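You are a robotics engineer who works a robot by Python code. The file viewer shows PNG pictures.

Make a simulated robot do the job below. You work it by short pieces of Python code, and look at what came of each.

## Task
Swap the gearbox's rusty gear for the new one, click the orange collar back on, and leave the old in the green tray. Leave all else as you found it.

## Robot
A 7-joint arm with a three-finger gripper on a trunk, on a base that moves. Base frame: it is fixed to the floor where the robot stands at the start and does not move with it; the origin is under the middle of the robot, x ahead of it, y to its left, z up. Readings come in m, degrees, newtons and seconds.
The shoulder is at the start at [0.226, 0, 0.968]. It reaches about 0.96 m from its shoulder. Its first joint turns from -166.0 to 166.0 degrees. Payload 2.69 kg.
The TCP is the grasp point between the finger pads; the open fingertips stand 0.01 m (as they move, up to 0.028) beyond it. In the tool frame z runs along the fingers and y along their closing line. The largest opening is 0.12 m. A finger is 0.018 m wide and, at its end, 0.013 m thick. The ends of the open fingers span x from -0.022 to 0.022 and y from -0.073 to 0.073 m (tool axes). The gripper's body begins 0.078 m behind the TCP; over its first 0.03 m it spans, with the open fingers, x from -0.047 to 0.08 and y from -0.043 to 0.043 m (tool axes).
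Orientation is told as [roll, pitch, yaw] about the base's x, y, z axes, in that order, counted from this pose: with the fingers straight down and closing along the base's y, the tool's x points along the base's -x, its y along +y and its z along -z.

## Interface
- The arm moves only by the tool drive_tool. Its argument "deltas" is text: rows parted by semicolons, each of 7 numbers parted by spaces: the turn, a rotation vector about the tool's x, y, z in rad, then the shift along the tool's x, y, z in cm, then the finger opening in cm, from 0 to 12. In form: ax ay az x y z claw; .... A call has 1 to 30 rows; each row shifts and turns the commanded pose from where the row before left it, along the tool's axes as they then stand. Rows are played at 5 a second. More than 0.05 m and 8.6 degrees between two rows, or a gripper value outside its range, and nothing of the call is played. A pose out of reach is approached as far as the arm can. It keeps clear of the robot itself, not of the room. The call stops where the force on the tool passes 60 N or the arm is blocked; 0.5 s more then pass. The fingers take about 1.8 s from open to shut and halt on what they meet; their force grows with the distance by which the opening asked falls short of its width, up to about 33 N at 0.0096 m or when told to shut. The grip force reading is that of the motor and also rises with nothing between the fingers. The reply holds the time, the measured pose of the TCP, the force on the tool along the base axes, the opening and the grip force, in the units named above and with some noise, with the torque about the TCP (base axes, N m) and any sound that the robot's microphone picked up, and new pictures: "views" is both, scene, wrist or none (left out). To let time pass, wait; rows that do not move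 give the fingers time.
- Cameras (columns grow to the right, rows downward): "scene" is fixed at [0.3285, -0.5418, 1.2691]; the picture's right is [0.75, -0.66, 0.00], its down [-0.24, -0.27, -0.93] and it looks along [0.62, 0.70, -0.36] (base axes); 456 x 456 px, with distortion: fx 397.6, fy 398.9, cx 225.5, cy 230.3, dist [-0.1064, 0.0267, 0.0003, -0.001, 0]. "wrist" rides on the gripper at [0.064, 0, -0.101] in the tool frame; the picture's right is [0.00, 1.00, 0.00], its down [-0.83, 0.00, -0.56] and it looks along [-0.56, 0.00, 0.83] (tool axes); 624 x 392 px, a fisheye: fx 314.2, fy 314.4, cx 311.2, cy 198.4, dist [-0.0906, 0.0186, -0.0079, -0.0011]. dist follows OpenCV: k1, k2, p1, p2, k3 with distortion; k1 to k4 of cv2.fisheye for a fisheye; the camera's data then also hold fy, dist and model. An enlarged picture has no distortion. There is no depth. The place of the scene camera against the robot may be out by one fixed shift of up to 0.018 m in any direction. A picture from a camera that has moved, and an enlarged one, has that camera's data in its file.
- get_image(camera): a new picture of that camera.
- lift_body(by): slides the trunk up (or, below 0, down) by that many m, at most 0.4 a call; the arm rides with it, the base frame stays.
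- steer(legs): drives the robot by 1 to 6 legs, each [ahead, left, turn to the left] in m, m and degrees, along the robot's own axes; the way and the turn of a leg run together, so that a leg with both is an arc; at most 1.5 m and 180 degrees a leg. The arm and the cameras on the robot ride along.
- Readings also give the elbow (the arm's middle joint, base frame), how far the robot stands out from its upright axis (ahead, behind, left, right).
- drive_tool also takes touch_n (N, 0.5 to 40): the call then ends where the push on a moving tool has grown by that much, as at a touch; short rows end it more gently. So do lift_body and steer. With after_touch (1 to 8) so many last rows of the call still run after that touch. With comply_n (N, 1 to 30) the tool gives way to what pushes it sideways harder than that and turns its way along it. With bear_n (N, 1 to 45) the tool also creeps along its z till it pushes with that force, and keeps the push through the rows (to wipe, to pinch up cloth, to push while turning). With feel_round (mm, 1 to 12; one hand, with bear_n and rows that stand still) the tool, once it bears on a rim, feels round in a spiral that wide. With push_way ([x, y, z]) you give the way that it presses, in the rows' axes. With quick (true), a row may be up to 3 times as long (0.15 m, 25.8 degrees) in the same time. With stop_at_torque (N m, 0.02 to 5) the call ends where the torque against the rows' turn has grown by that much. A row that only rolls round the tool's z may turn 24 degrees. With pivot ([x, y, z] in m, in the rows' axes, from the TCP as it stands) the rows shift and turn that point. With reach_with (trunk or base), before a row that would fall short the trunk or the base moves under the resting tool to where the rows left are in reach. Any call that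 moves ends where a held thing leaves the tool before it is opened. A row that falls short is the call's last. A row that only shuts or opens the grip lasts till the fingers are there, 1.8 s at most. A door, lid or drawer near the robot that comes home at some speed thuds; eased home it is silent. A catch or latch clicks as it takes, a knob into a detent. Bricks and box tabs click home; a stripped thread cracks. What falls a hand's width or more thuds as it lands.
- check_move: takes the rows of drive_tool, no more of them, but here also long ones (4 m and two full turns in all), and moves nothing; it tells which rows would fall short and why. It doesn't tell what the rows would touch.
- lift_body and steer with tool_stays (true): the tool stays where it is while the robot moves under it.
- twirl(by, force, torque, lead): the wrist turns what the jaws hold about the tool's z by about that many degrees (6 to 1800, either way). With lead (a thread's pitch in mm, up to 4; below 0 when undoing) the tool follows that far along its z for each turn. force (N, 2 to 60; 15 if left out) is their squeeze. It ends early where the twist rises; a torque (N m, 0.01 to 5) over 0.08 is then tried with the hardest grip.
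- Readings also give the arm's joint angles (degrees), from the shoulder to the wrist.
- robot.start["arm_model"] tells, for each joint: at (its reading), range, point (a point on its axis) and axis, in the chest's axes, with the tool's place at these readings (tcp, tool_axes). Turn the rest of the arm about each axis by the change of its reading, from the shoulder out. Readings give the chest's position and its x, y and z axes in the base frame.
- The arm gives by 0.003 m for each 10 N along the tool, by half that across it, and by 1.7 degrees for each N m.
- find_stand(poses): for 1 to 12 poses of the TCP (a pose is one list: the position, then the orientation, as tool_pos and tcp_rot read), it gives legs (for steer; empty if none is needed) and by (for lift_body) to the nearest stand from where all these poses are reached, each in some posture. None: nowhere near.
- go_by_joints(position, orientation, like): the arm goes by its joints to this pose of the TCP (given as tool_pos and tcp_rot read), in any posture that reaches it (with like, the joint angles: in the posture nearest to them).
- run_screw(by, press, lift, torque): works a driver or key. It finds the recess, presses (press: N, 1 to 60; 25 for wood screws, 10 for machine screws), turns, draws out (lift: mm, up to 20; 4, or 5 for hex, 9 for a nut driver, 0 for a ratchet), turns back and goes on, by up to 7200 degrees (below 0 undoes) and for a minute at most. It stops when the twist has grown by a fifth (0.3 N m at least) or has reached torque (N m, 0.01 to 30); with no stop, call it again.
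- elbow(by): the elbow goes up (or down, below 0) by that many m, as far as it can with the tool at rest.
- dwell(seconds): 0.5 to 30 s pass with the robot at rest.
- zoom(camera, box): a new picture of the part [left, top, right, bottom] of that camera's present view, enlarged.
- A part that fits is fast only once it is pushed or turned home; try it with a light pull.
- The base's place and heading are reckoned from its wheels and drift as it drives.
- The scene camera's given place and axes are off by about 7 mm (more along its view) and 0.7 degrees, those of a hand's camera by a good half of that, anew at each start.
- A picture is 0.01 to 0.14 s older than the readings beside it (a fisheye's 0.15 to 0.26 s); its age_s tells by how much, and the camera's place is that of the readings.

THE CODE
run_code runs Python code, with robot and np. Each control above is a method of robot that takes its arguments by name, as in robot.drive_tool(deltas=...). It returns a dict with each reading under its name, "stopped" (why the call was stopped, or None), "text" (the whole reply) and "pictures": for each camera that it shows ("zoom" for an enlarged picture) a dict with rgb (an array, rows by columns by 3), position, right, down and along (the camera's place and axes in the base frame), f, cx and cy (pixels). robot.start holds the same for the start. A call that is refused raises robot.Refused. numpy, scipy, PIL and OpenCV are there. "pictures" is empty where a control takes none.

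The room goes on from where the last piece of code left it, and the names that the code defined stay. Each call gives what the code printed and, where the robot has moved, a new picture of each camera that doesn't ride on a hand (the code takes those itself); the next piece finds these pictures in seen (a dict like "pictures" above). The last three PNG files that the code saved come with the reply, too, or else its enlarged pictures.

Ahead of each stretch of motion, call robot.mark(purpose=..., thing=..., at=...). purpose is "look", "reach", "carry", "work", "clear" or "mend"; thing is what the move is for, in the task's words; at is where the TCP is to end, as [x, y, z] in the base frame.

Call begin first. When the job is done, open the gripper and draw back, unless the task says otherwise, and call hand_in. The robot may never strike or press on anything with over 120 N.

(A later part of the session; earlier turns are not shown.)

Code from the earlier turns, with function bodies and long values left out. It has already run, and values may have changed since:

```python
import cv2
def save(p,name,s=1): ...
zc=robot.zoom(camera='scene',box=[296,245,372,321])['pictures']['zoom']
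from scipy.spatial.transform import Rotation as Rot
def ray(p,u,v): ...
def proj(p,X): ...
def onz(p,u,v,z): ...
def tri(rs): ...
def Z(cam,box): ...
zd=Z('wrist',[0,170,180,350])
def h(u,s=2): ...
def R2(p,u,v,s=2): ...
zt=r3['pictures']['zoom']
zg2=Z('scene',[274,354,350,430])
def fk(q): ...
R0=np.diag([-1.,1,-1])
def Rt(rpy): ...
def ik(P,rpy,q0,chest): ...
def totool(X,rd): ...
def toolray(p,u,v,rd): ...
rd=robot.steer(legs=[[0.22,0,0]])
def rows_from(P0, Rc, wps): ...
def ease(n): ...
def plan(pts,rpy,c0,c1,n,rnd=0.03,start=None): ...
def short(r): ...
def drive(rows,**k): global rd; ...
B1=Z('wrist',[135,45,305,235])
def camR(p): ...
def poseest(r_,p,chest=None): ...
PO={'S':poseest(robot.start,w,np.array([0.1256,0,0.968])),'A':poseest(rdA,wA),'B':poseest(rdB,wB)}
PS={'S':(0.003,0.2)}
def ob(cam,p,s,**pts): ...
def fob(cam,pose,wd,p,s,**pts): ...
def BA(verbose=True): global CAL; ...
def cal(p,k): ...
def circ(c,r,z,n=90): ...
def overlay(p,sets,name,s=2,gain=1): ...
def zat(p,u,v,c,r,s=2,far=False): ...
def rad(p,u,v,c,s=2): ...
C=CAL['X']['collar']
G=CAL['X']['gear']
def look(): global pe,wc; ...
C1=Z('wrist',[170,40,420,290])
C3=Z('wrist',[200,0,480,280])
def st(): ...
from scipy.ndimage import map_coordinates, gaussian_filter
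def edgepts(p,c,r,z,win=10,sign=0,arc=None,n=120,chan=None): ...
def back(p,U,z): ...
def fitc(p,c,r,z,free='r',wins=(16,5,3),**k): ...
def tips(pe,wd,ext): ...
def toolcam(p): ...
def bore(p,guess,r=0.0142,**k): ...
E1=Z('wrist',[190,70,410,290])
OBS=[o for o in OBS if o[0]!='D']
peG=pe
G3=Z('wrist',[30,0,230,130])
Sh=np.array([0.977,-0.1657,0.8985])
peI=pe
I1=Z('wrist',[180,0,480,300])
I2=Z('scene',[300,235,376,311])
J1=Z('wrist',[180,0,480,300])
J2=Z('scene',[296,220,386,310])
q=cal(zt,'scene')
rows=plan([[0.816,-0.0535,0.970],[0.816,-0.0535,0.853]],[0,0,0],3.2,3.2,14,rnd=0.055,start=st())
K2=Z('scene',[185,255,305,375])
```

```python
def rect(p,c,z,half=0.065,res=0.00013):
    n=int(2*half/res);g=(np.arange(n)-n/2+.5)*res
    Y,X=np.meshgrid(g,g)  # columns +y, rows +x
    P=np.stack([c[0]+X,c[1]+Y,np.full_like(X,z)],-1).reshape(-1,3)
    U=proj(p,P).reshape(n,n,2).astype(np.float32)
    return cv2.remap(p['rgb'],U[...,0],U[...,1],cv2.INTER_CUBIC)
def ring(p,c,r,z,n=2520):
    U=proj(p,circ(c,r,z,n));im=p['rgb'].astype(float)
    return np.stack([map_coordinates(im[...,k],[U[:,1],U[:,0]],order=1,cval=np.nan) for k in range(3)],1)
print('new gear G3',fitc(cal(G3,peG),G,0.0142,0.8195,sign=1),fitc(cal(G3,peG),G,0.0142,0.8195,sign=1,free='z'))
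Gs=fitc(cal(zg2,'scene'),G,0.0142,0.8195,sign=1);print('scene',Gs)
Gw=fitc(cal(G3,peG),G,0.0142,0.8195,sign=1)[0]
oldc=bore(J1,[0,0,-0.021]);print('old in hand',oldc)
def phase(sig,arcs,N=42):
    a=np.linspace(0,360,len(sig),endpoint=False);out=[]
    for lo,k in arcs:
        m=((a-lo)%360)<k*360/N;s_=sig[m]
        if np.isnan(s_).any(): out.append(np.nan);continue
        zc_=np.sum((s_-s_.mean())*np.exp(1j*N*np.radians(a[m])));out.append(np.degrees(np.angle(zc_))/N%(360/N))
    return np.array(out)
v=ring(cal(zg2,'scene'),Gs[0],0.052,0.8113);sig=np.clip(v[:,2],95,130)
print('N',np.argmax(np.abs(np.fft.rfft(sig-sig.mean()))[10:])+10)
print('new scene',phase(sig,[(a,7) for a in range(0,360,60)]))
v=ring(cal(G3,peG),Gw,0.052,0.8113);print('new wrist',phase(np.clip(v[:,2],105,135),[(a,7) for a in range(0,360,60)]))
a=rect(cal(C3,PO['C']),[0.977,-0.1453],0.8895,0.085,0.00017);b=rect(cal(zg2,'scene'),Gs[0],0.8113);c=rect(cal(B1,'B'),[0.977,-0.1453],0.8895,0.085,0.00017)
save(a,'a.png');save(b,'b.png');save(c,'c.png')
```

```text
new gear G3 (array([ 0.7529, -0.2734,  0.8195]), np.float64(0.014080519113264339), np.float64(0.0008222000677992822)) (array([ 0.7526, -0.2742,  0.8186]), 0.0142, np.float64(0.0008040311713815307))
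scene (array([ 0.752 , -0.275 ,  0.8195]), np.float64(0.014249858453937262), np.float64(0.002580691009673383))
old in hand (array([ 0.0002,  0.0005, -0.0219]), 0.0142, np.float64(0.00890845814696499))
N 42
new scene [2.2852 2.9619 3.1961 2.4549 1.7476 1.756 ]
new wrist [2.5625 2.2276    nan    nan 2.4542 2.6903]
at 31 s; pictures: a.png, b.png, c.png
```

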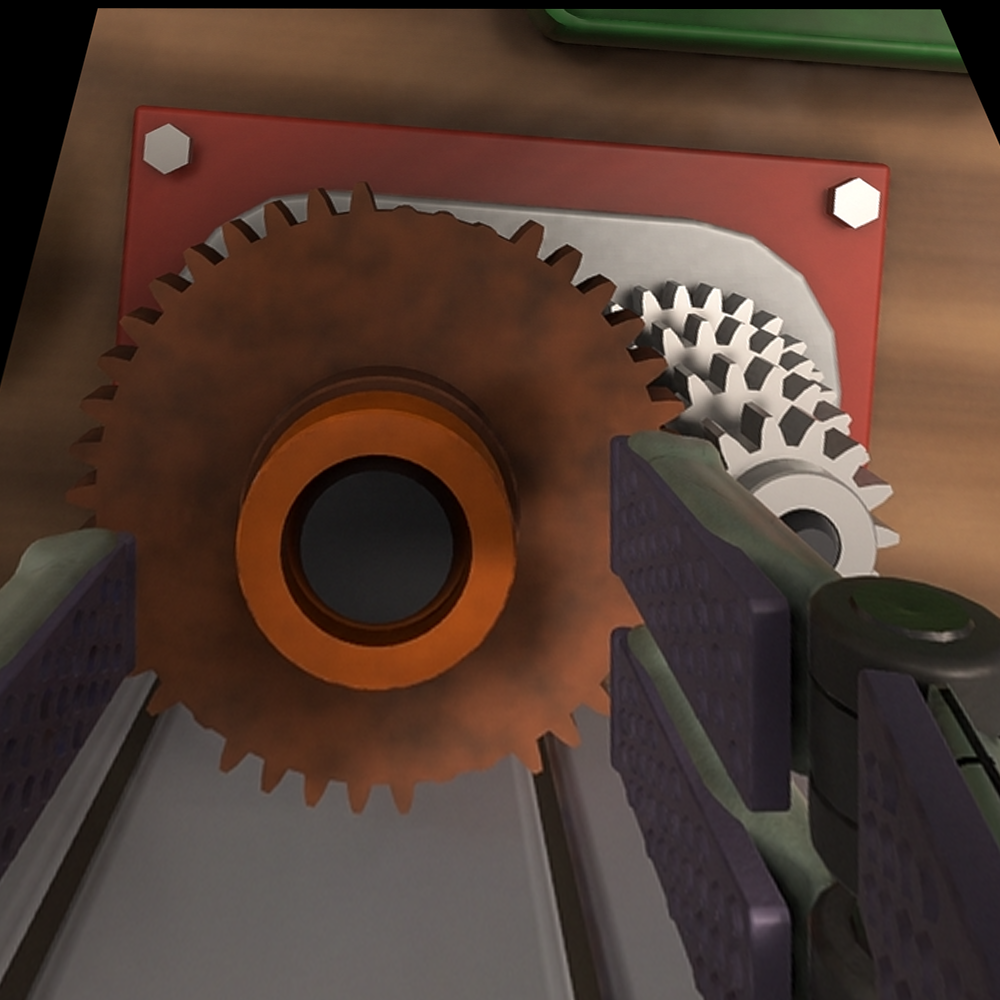

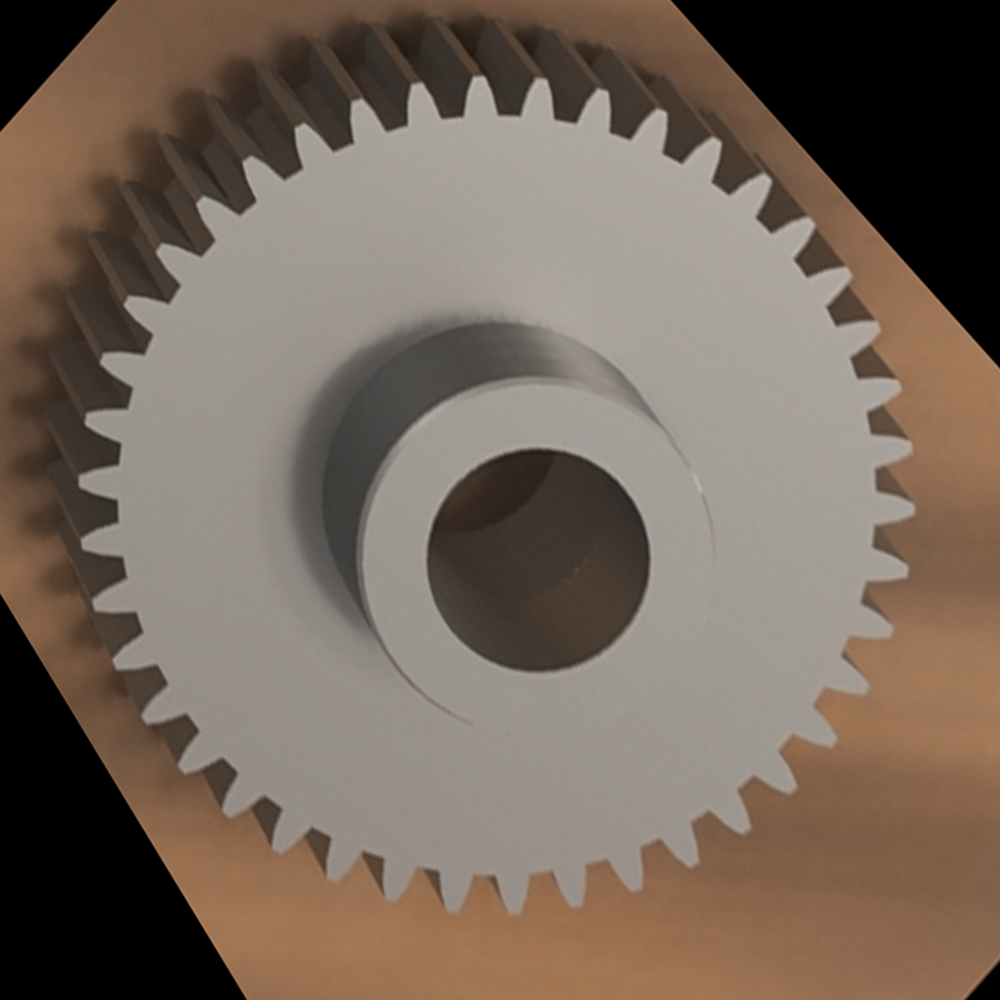

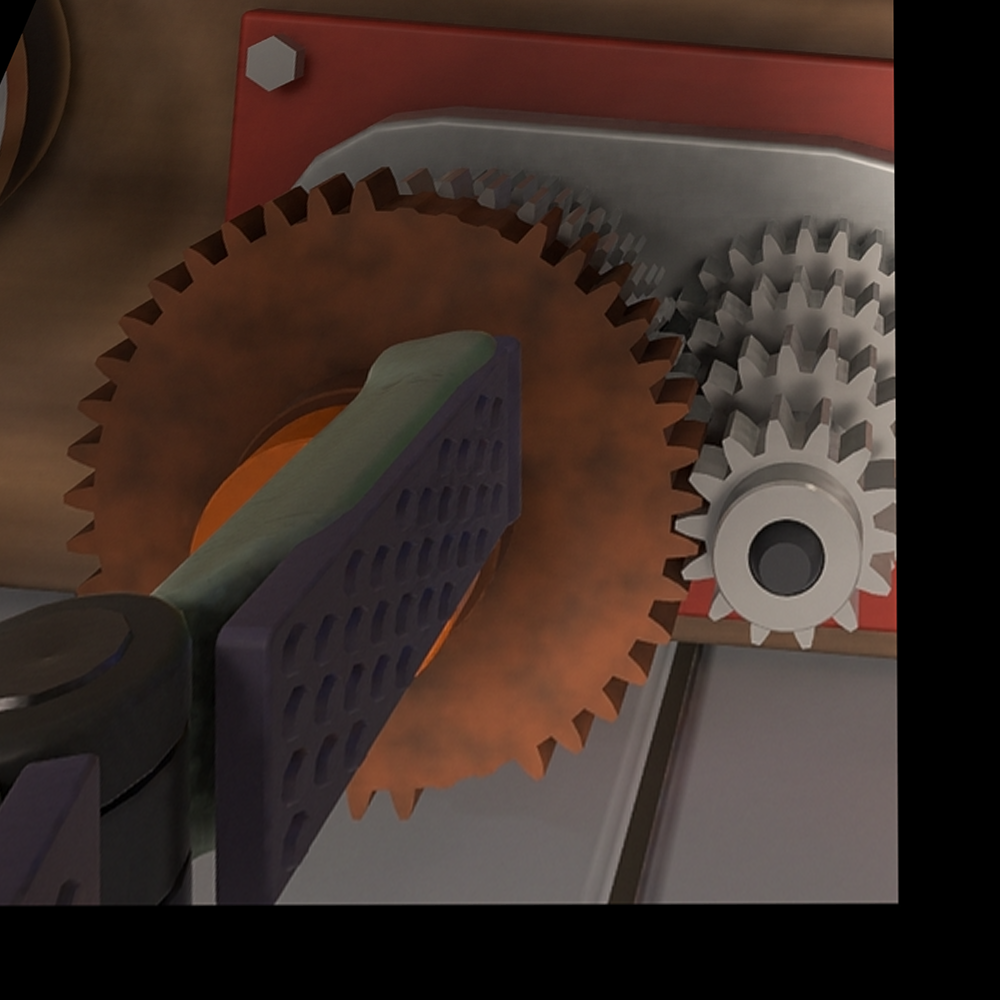

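```python
robot.mark(purpose='clear',thing='rusty gear',at=[0.816,-0.053,0.895])
drive('0 0 0 0 0 0.12 3.2; 0 0 0 0 0 0 6.0')
robot.mark(purpose='reach',thing='new gear',at=[0.7526,-0.2742,0.8405])
s0=st();s0=(s0[0]-[0,0,0.001],s0[1])
rows=plan([[0.816,-0.053,0.900],[0.7526,-0.2742,0.900],[0.7526,-0.2742,0.858]],[0,0,-1.8],6.0,6.0,14,rnd=0.035,start=s0)
print(robot.check_move(deltas=rows)['text'])
drive(rows+'; 0 0 0 0 0 0 6.0; 0 0 0 0 0 0 6.0')
look();peL=pe
L1=Z('wrist',[180,0,440,260]);L2=Z('scene',[262,330,362,430]);save(L1,'a.png',1.5);save(L2,'b.png',2)
b=bore(L1,np.array([0.7526,-0.2742,0.819])-pe[0],sign=1);print(b,pe[0]+pe[1]@R0@b[0])
```

```text
t: 31.4
tool_pos: [0.8168, -0.0524, 0.8429]
tcp_rot: [0.0, 0.2, 0.0]
force: [-0.3, 0.1, 0.4]
ft_torque: [-0.03, -0.01, 0.01]
width: 0.0595
grasp_force: 0.0
joint angles: [-56.0, 98.9, 76.1, 125.2, -105.5, -96.0, -71.3]
joints allow a turn about the tool's z of: [240.0, -110.0]
robot x, y, heading: [0.2187, 0.0011, -0.1]
chest position: [0.3422, 0.0, 0.969] | stopped: None
every row is in reach
t: 34.7
tool_pos: [0.7504, -0.2744, 0.858]
tcp_rot: [0.2, -0.2, -1.8]
force: [0.0, -0.8, -0.4]
mean force: [-0.11, -0.02, -0.13]
ft_torque: [0.01, 0.02, 0.0]
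width: 0.0595
grasp_force: 0.1
joint angles: [-20.5, 108.8, 81.2, 118.1, -110.4, -88.9, -97.0]
joints allow a turn about the tool's z of: [270.0, -80.0]
robot x, y, heading: [0.2187, 0.0011, -0.1]
chest position: [0.3422, 0.0, 0.9684] | stopped: None
pose est [ 0.7509 -0.2742  0.8584] [ 0.2119 -0.2141 -1.7523] trunk [-0.546, 0.067]
(array([ 0.0009, -0.0009, -0.0389]), 0.0142, np.float64(0.005613022417772298)) [ 0.752  -0.2751  0.8195]
at 35 s; pictures: scene, a.png, b.png
```

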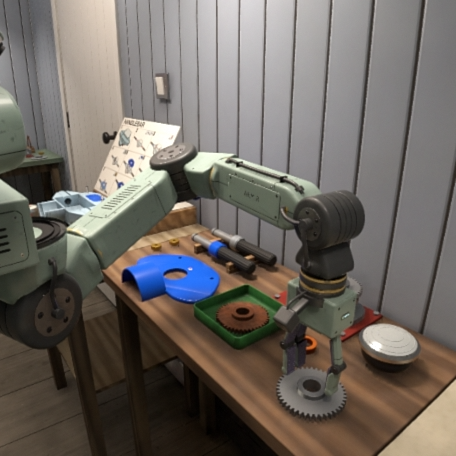

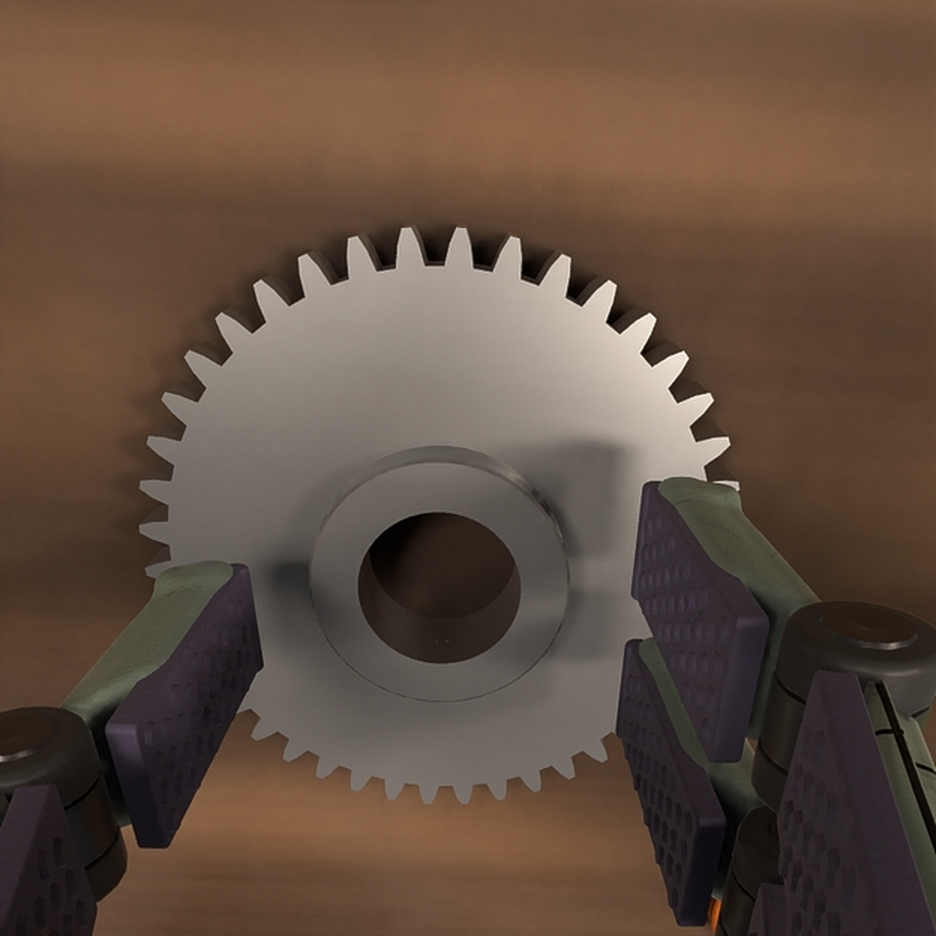

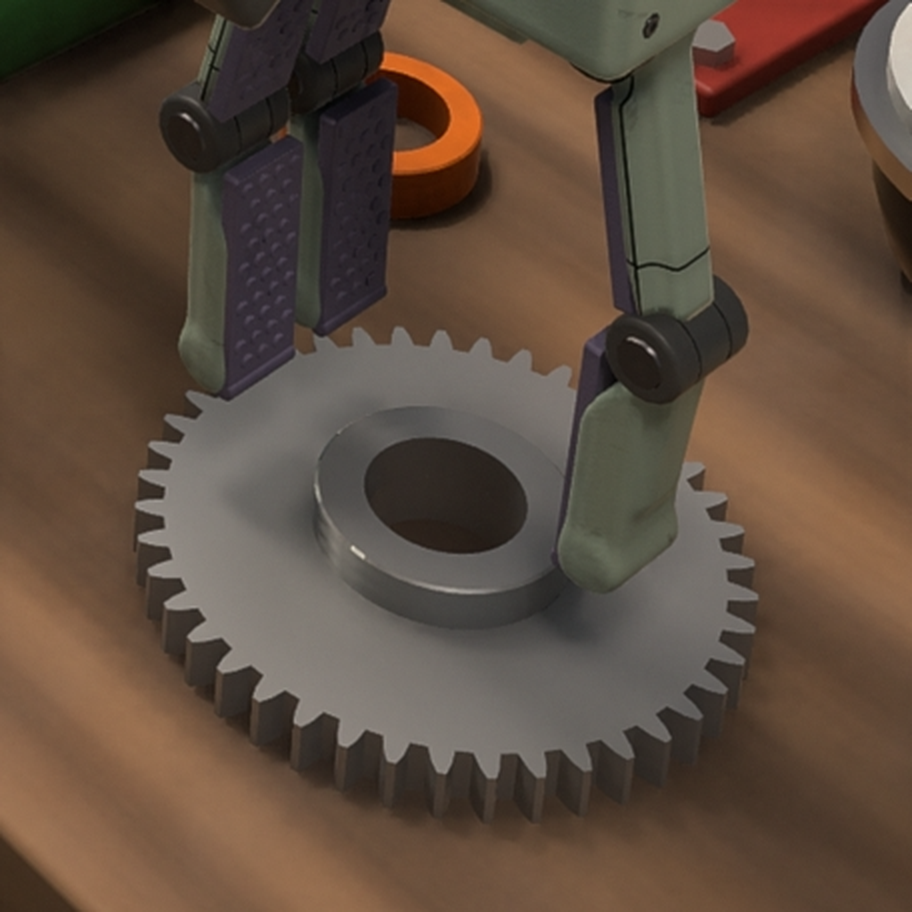

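```python
rows=plan([[0.7518,-0.2755,0.8410]],[0,0,-1.8],6.0,5.4,3,start=st())
drive(rows+'; 0 0 0 0 0 0 5.4; 0 0 0 0 0 0 3.2; 0 0 0 0 0 0 3.2; 0 0 0 0 0 0 3.2')
look();peM=pe
M1=Z('wrist',[180,0,480,300]);M2=Z('scene',[262,330,362,430]);save(M1,'a.png',2);save(M2,'b.png',2)
b=bore(M1,np.array([0,0,-0.0215]),sign=1);print(b,pe[0]+pe[1]@R0@b[0])
def toothphase(p,c,z):
    v=ring(toolcam(p),c,0.052,z);return v
v=toothphase(M1,b[0],b[0][2]-0.0082);print(phase(np.clip(v[:,2],55,85),[(120,7),(180,7),(-25,6)]))
```

```text
t: 37.0
tool_pos: [0.7516, -0.2741, 0.8383]
tcp_rot: [-0.2, 0.0, -1.7]
force: [0.0, 1.1, 0.5]
mean force: [-0.11, 0.33, -0.04]
ft_torque: [0.22, -0.05, 0.06]
width: 0.045
grasp_force: 32.9
joint angles: [-20.3, 107.2, 83.1, 118.6, -108.5, -87.5, -97.2]
joints allow a turn about the tool's z of: [270.0, -80.0]
robot x, y, heading: [0.2187, 0.0011, -0.1]
chest position: [0.3422, 0.0001, 0.9683] | stopped: None
pose est [ 0.7522 -0.275   0.8399] [-0.1593  0.0903 -1.6719] trunk [-0.546, 0.067]
(array([-0.0005,  0.0005, -0.0208]), 0.0142, np.float64(0.0006468430441353493)) [ 0.7517 -0.2745  0.8191]
[4.1188 3.7506 4.025 ]
at 37 s; pictures: scene, a.png, b.png
```

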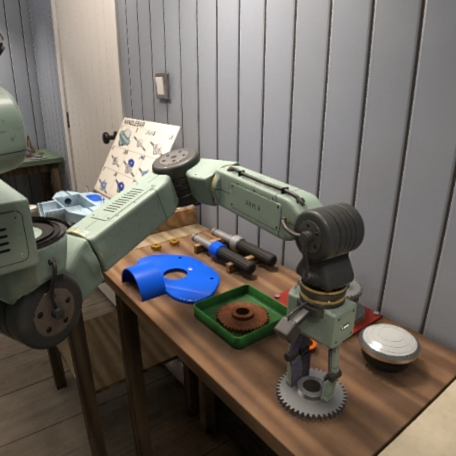

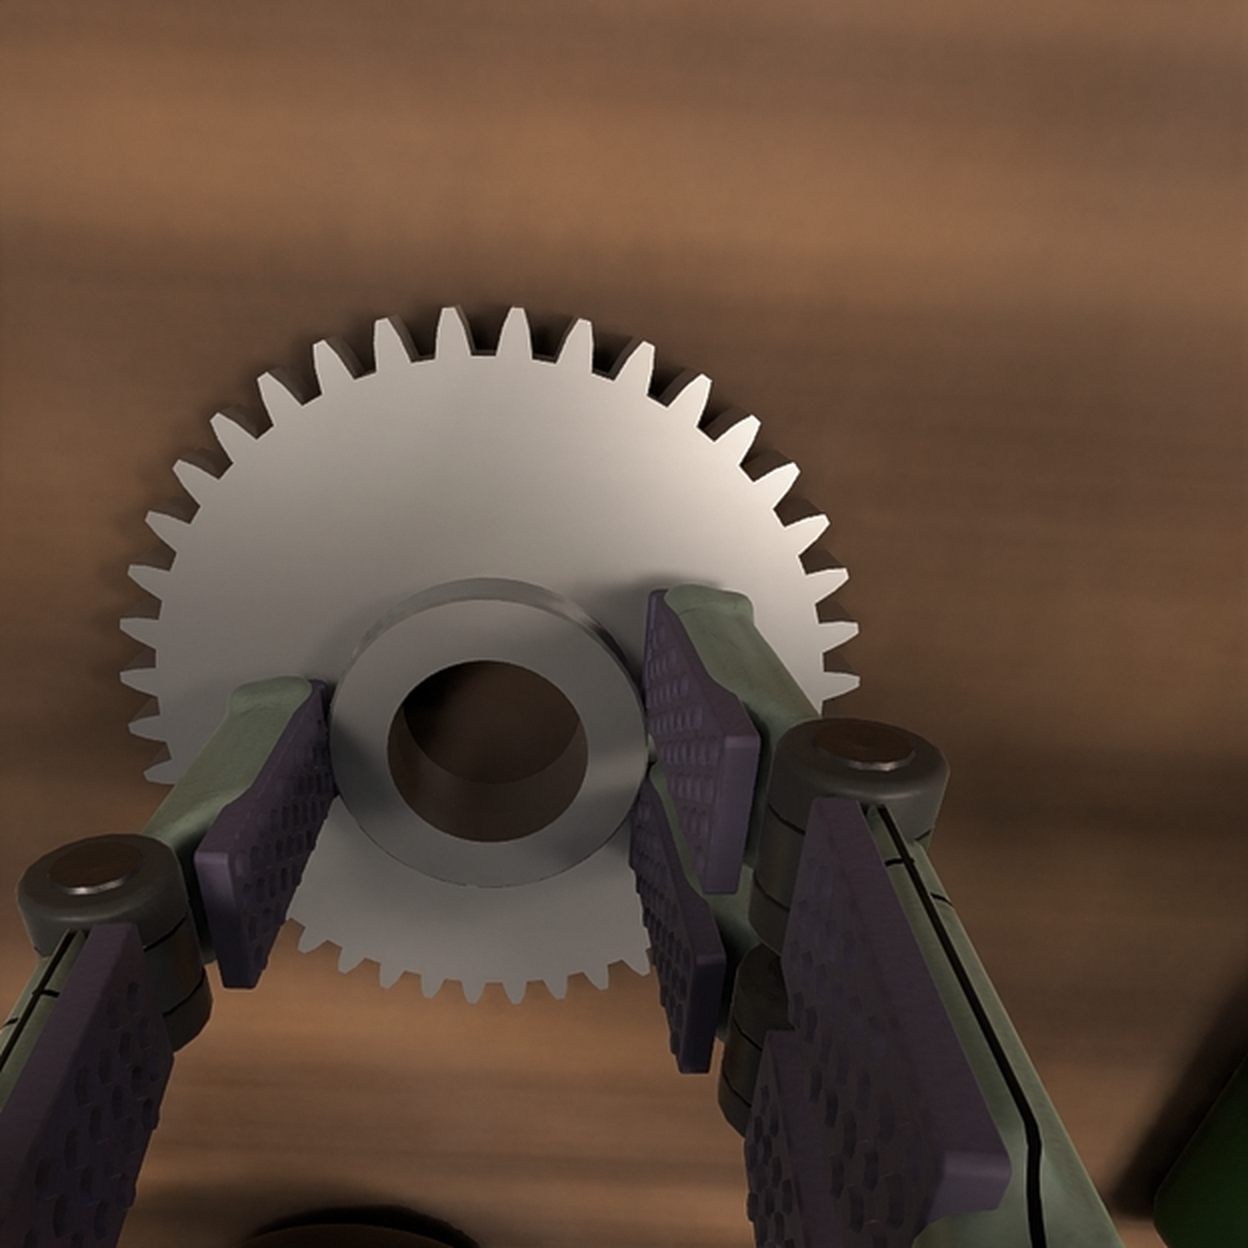

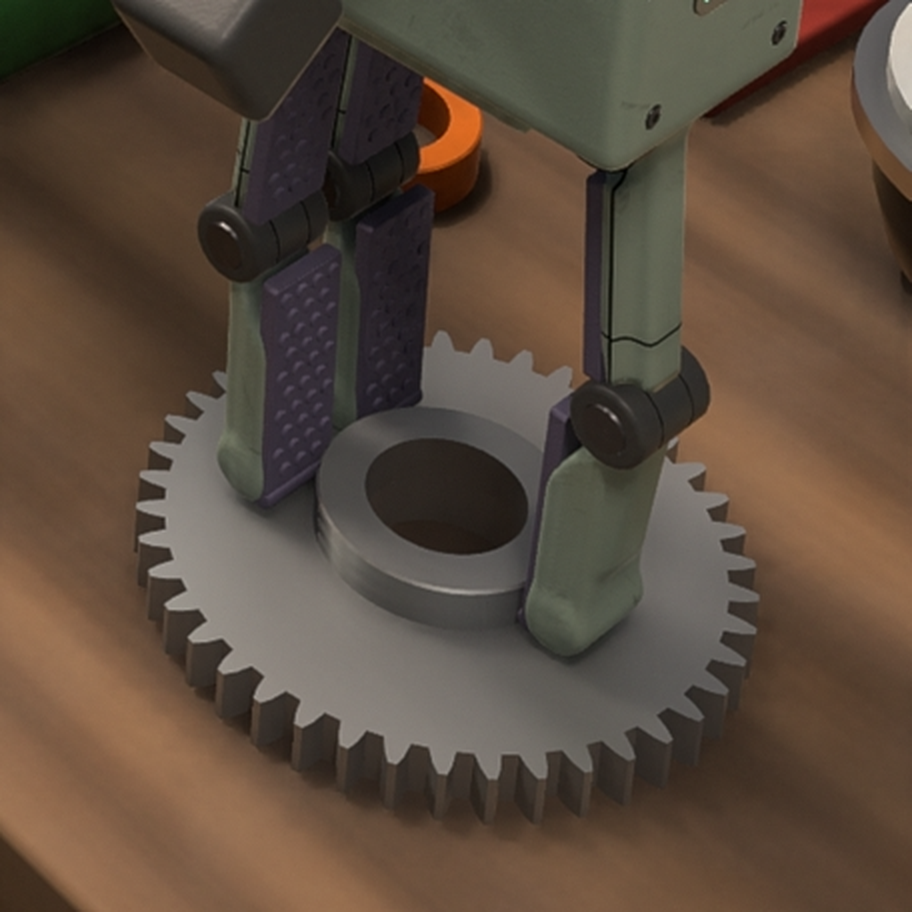

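```python
robot.mark(purpose='carry',thing='new gear',at=[0.9772,-0.1657,0.919])
rows=plan([[0.7522,-0.275,0.90],[0.84,-0.232,0.978],[0.9772,-0.1657,0.978],[0.9772,-0.1657,0.959]],[-0.1,0.1,0.35],3.2,3.2,17,rnd=0.04,start=st())
print(robot.check_move(deltas=rows)['text'])
drive(rows+'; 0 0 0 0 0 0 3.2; 0 0 0 0 0 0 3.2')
look();peN=pe
N1=Z('wrist',[180,0,480,300]);N2=Z('scene',[296,220,386,310]);save(N1,'a.png',2);save(N2,'b.png',2)
b=bore(N1,np.array([0,0,-0.021]));print(b,pe[0]+pe[1]@R0@b[0])
```

```text
every row is in reach
t: 41.0
tool_pos: [0.9784, -0.1661, 0.9601]
tcp_rot: [-0.2, 0.0, -0.3]
force: [-0.3, 0.5, -5.8]
mean force: [0.21, -0.28, -6.58]
ft_torque: [0.02, -0.01, 0.02]
width: 0.045
grasp_force: 33.0
joint angles: [-24.3, 109.2, 78.6, 77.5, -107.1, -104.5, -57.2]
joints allow a turn about the tool's z of: [230.0, -120.0]
robot x, y, heading: [0.2187, 0.0011, -0.1]
chest position: [0.3427, -0.0012, 0.9693] | stopped: None
pose est [ 0.9789 -0.1668  0.96  ] [-0.2433  0.0896 -0.1647] trunk [-0.546, 0.067]
(array([-0.0005,  0.0004, -0.0208]), 0.0142, np.float64(0.0004329310901675029)) [ 0.9784 -0.1665  0.9392]
at 41 s; pictures: scene, a.png, b.png
```

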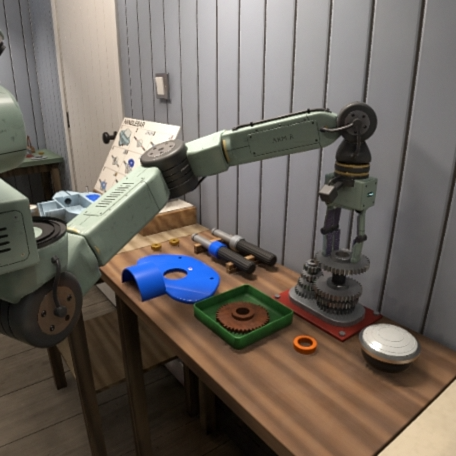

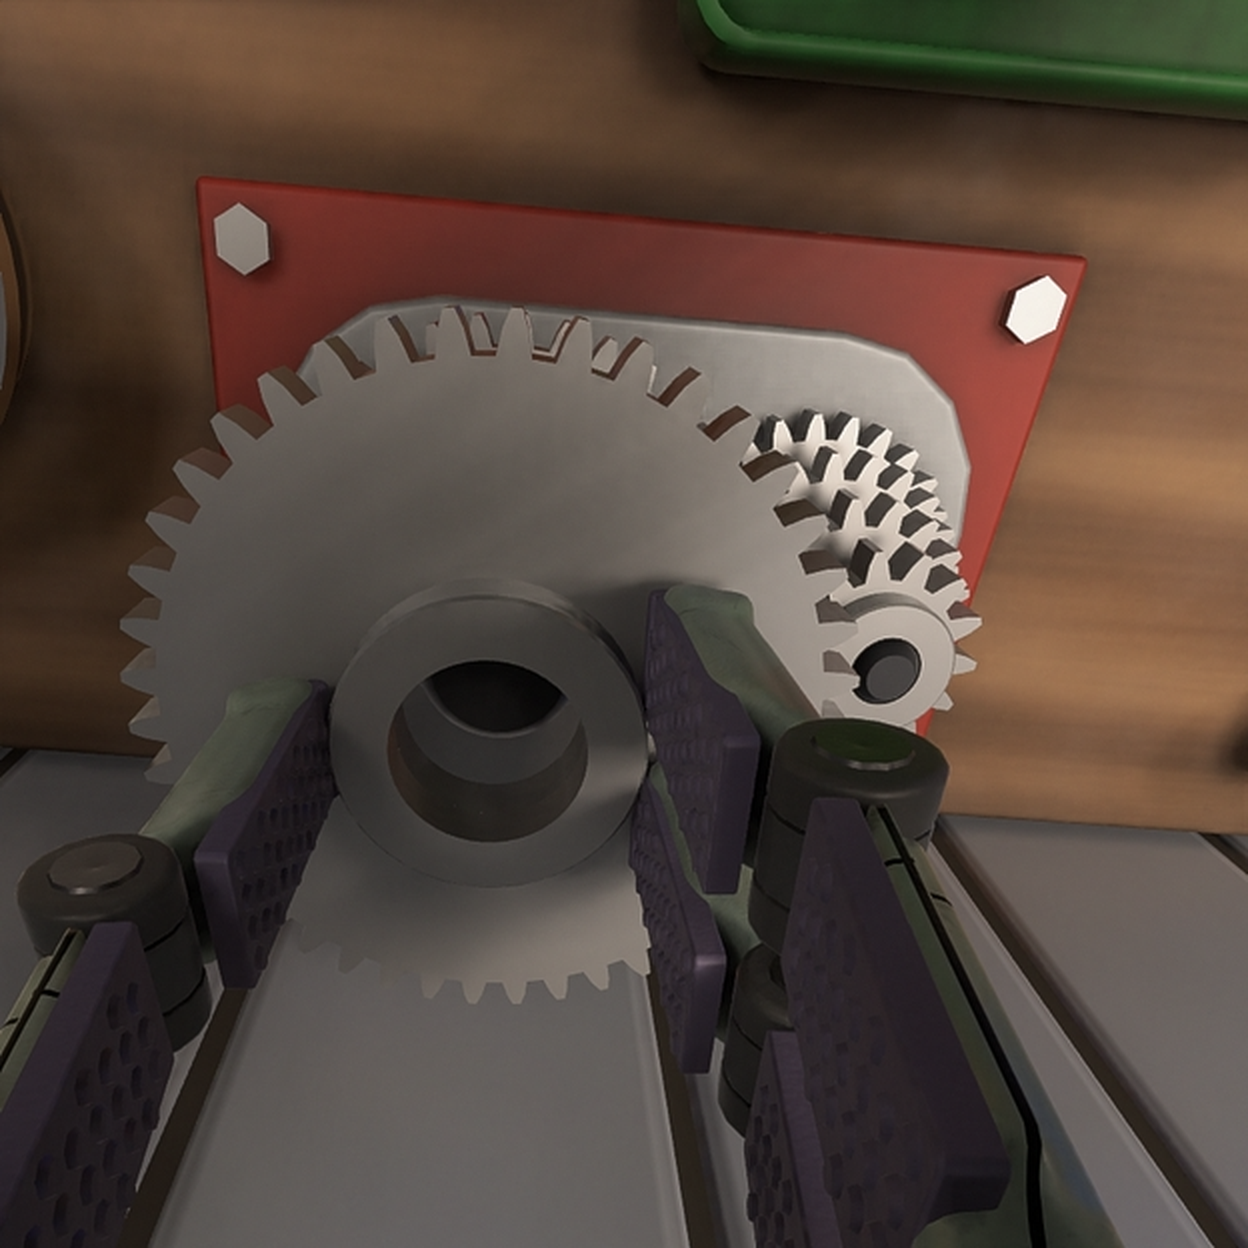

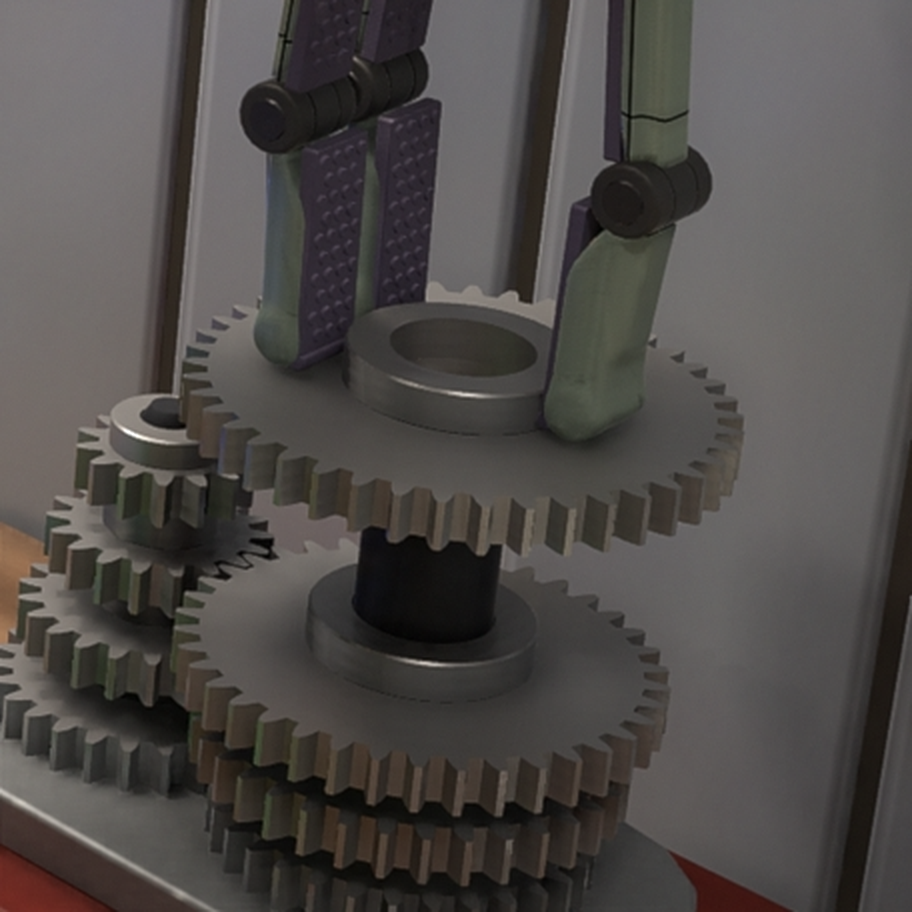

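```python
PO['N']=peN;ob('N',N1,2,bFR=(242,239),bFL=(1037,310),pin=(890,675))
PO.pop('G',None);PO.pop('H',None)
def obX(cam,name,q,X):
    v=camR(q).T@(X-q['position']);OBS.append((cam,name,v/np.linalg.norm(v)))
CAL0=CAL
OBS=[o for o in OBS if o[1]!='collar']
q=cal(zc,'scene');obX('scene','collar',q,fitc(q,C,0.0142,0.9098,wins=(4,3),sign=1)[0])
q=toolcam(E1);obX('E','collar',q,bore(E1,[0.001,0,-0.017],sign=1,chan=(1,0,-1))[0])
q=toolcam(C1);obX('C','collar',q,bore(C1,[-0.001,0,-0.038],sign=1,chan=(1,0,-1))[0])
PS['C']=(0.0015,0.15);PS['B']=(0.001,0.1)
q=cal(N2,'scene');fN=fitc(q,[0.9784,-0.1665],0.0142,0.9392,wins=(5,3,2));print(fN);obX('scene','newN',q,fN[0]);obX('N','newN',toolcam(N1),b[0])
q=cal(J2,'scene');fJ=fitc(q,[0.9774,-0.1652],0.0142,0.9467,wins=(5,3,2));print(fJ);obX('scene','oldJ',q,fJ[0]);obX('J','oldJ',toolcam(J1),oldc[0])
BA()
for k in 'EIJN': print(k,Rot.from_matrix(CAL['po'][k][1]@R0).as_euler('xyz',degrees=True))
print(bore(N1,np.array([0,0,-0.021])))
```

```text
(array([ 0.9764, -0.168 ,  0.9392]), np.float64(0.014231212891214054), np.float64(0.006981361551850612))
(array([ 0.9768, -0.1654,  0.9467]), np.float64(0.014267192835206036), np.float64(0.09278628303659597))
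cost 20.300987901261045 wrist [-0.0053  0.0061  0.0045] [0.3674 0.2175 0.1665] scene [ 0.0014 -0.0003 -0.0092] [-0.1108 -0.1464 -0.193 ] dy 0.0002976353219603167
{0.0637: np.float64(0.02577650762115238), 0.1198: np.float64(0.009713493262261858)}
S [0.5757 0.2541 0.9943] [ 0.0025  0.0004 -0.0009]
A [0.7899 0.2536 0.9946] [-0.0002 -0.0001  0.0001]
B [ 0.9254 -0.0853  0.997 ] [-0.0004 -0.     -0.0002]
C [ 0.9783 -0.1654  0.9489] [-0.0002 -0.0004  0.0014]
E [ 0.9754 -0.1658  0.9279] [-0.0003  0.0003  0.0001]
I [ 0.9766 -0.1657  0.9201] [ 0.0001 -0.0003  0.0003]
J [ 0.9773 -0.1654  0.9685] [ 0.0001  0.0003 -0.0001]
N [ 0.9792 -0.167   0.9596] [ 0.0003 -0.0002 -0.0004]
bBL [ 1.0434 -0.0561  0.8121]
bFL [ 0.9299 -0.0467  0.812 ]
bFR [ 0.9156 -0.224   0.8117]
collar [ 0.9773 -0.1657  0.91  ]
dot [0.8678 0.1895 0.8106]
gear [ 0.7518 -0.2748  0.8186]
holeL [0.8876 0.262  0.8104]
holeR [0.8758 0.1148 0.8103]
newN [ 0.9792 -0.1667  0.9377]
nut1 [0.8802 0.3687 0.8152]
nut2 [0.94   0.3639 0.8154]
oldJ [ 0.9778 -0.1649  0.946 ]
pin [ 0.9825 -0.0962  0.8985]
[('A', 'pin', 0.6), ('sceneS', 'r2', 0.7), ('sceneS', 'r3', 0.6), ('sceneA', 'r2', 0.6), ('sceneA', 'r4', 0.7), ('sceneB', 'r2', 0.6), ('sceneB', 'r4', 0.8)]
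E [-0.2249 -0.0268  0.1568]
I [-0.0574  0.0863  0.1943]
J [0.0445 0.1621 0.1578]
N [-0.2665  0.0709 -0.1787]
(array([-0.0004,  0.0004, -0.021 ]), 0.0142, np.float64(0.001801687389849961))
at 41 s; pictures: none, as the robot has not moved
```

```python
def stc(k): return (CAL['po'][k][0],Rot.from_matrix(CAL['po'][k][1]@R0).as_euler('xyz',degrees=True))
rows=plan([[0.9778,-0.1659,0.9525]],[-0.1,0.07,0.1],3.2,3.2,3,start=stc('N'))
drive(rows+'; '+'; '.join(['0 0 0 0 0 0.25 3.2']*8)+'; 0 0 0 0 0 0 3.2; 0 0 0 0 0 0 3.2',touch_n=8)
look();peO=pe
O1=Z('wrist',[180,0,480,300]);O2=Z('scene',[296,235,372,311]);save(O1,'a.png',2);save(O2,'b.png',2)
```

```text
t: 43.7
tool_pos: [0.9771, -0.1666, 0.9314]
tcp_rot: [-0.4, 0.1, 0.2]
force: [-0.2, 0.7, -6.6]
mean force: [-0.18, 0.09, -6.42]
ft_torque: [0.0, 0.03, 0.0]
width: 0.045
grasp_force: 32.9
joint angles: [-25.6, 107.5, 80.0, 80.8, -106.4, -101.9, -58.8]
joints allow a turn about the tool's z of: [230.0, -120.0]
robot x, y, heading: [0.2187, 0.0011, -0.1]
chest position: [0.3425, 0.0005, 0.9686] | stopped: None
pose est [ 0.9768 -0.1662  0.9326] [-0.4333  0.149   0.3083] trunk [-0.546, 0.067]
at 44 s; pictures: scene, a.png, b.png
```

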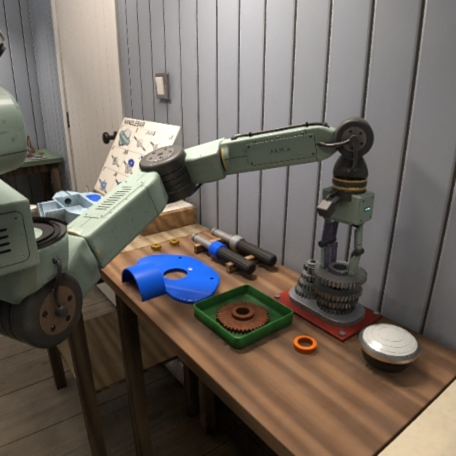

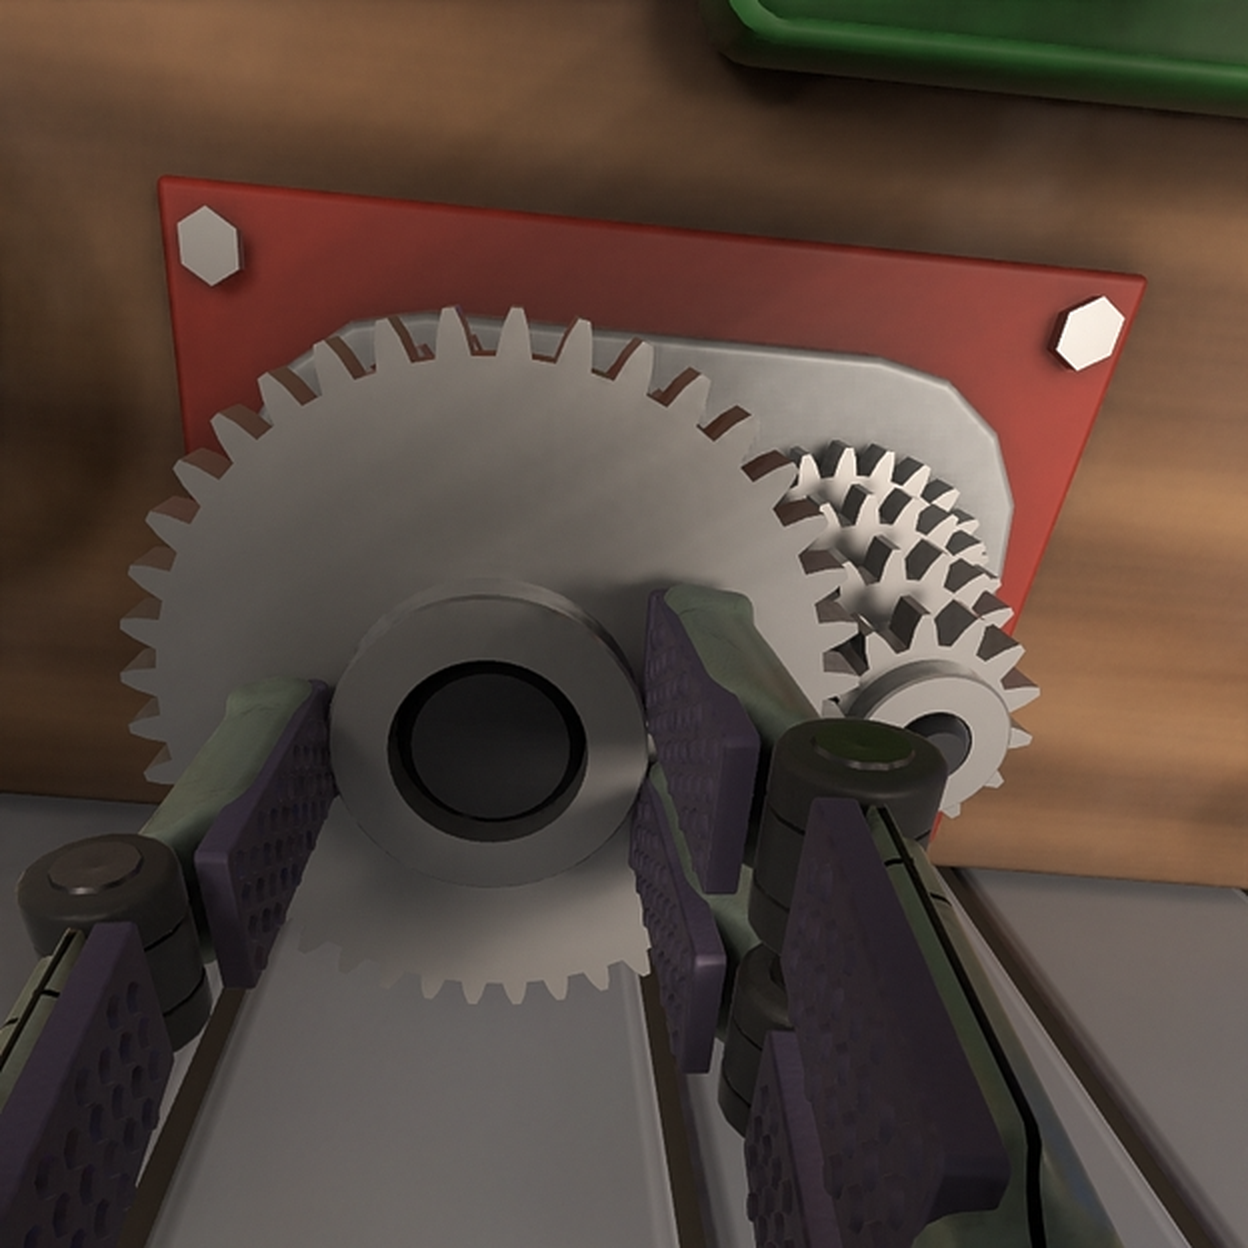

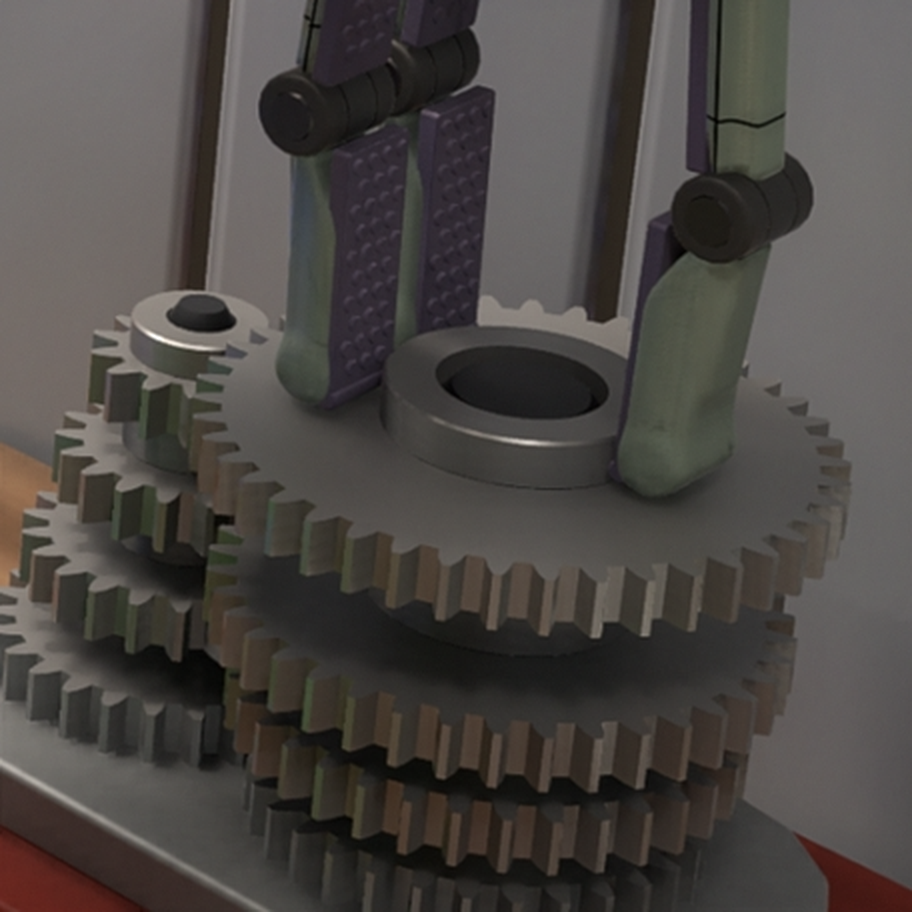

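```python
robot.mark(purpose='work',thing='new gear',at=[0.977,-0.166,0.919])
drive('; '.join(['0 0 0 -0.004 0 0.2 3.2']*9),touch_n=9)
look();peP=pe
P1=Z('wrist',[180,0,480,300]);P2=Z('scene',[300,235,376,311]);save(P1,'a.png',2);save(P2,'b.png',2)
print('new',fitc(cal(P2,'scene'),[0.9773,-0.1657],0.0225,0.898,wins=(4,2),free='z',arc=(120,230)))
```

```text
t: 46.3
tool_pos: [0.9777, -0.1657, 0.9187]
tcp_rot: [-0.2, 0.0, 0.2]
force: [-0.1, -0.3, -4.8]
ft_torque: [-0.01, -0.02, -0.01]
width: 0.045
grasp_force: 32.7
joint angles: [-26.0, 106.3, 80.3, 82.2, -105.2, -101.1, -59.3]
joints allow a turn about the tool's z of: [230.0, -120.0]
robot x, y, heading: [0.2187, 0.0011, -0.1]
chest position: [0.3423, 0.0005, 0.9686]
stopped in row 9: the force on the tool changed by as much as was asked; the commanded pose now lies on the row's line, as far along as the tool got | stopped: stopped in row 9: the force on the tool changed by as much as was asked; the commanded pose now lies on the row's line, as far along as the tool got
pose est [ 0.9772 -0.1657  0.9197] [-0.2906 -0.045   0.2798] trunk [-0.545, 0.068]
new (array([ 0.9653, -0.1719,  0.9042]), 0.0225, np.float64(0.14709670141214645))
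at 46 s; pictures: scene, a.png, b.png
```

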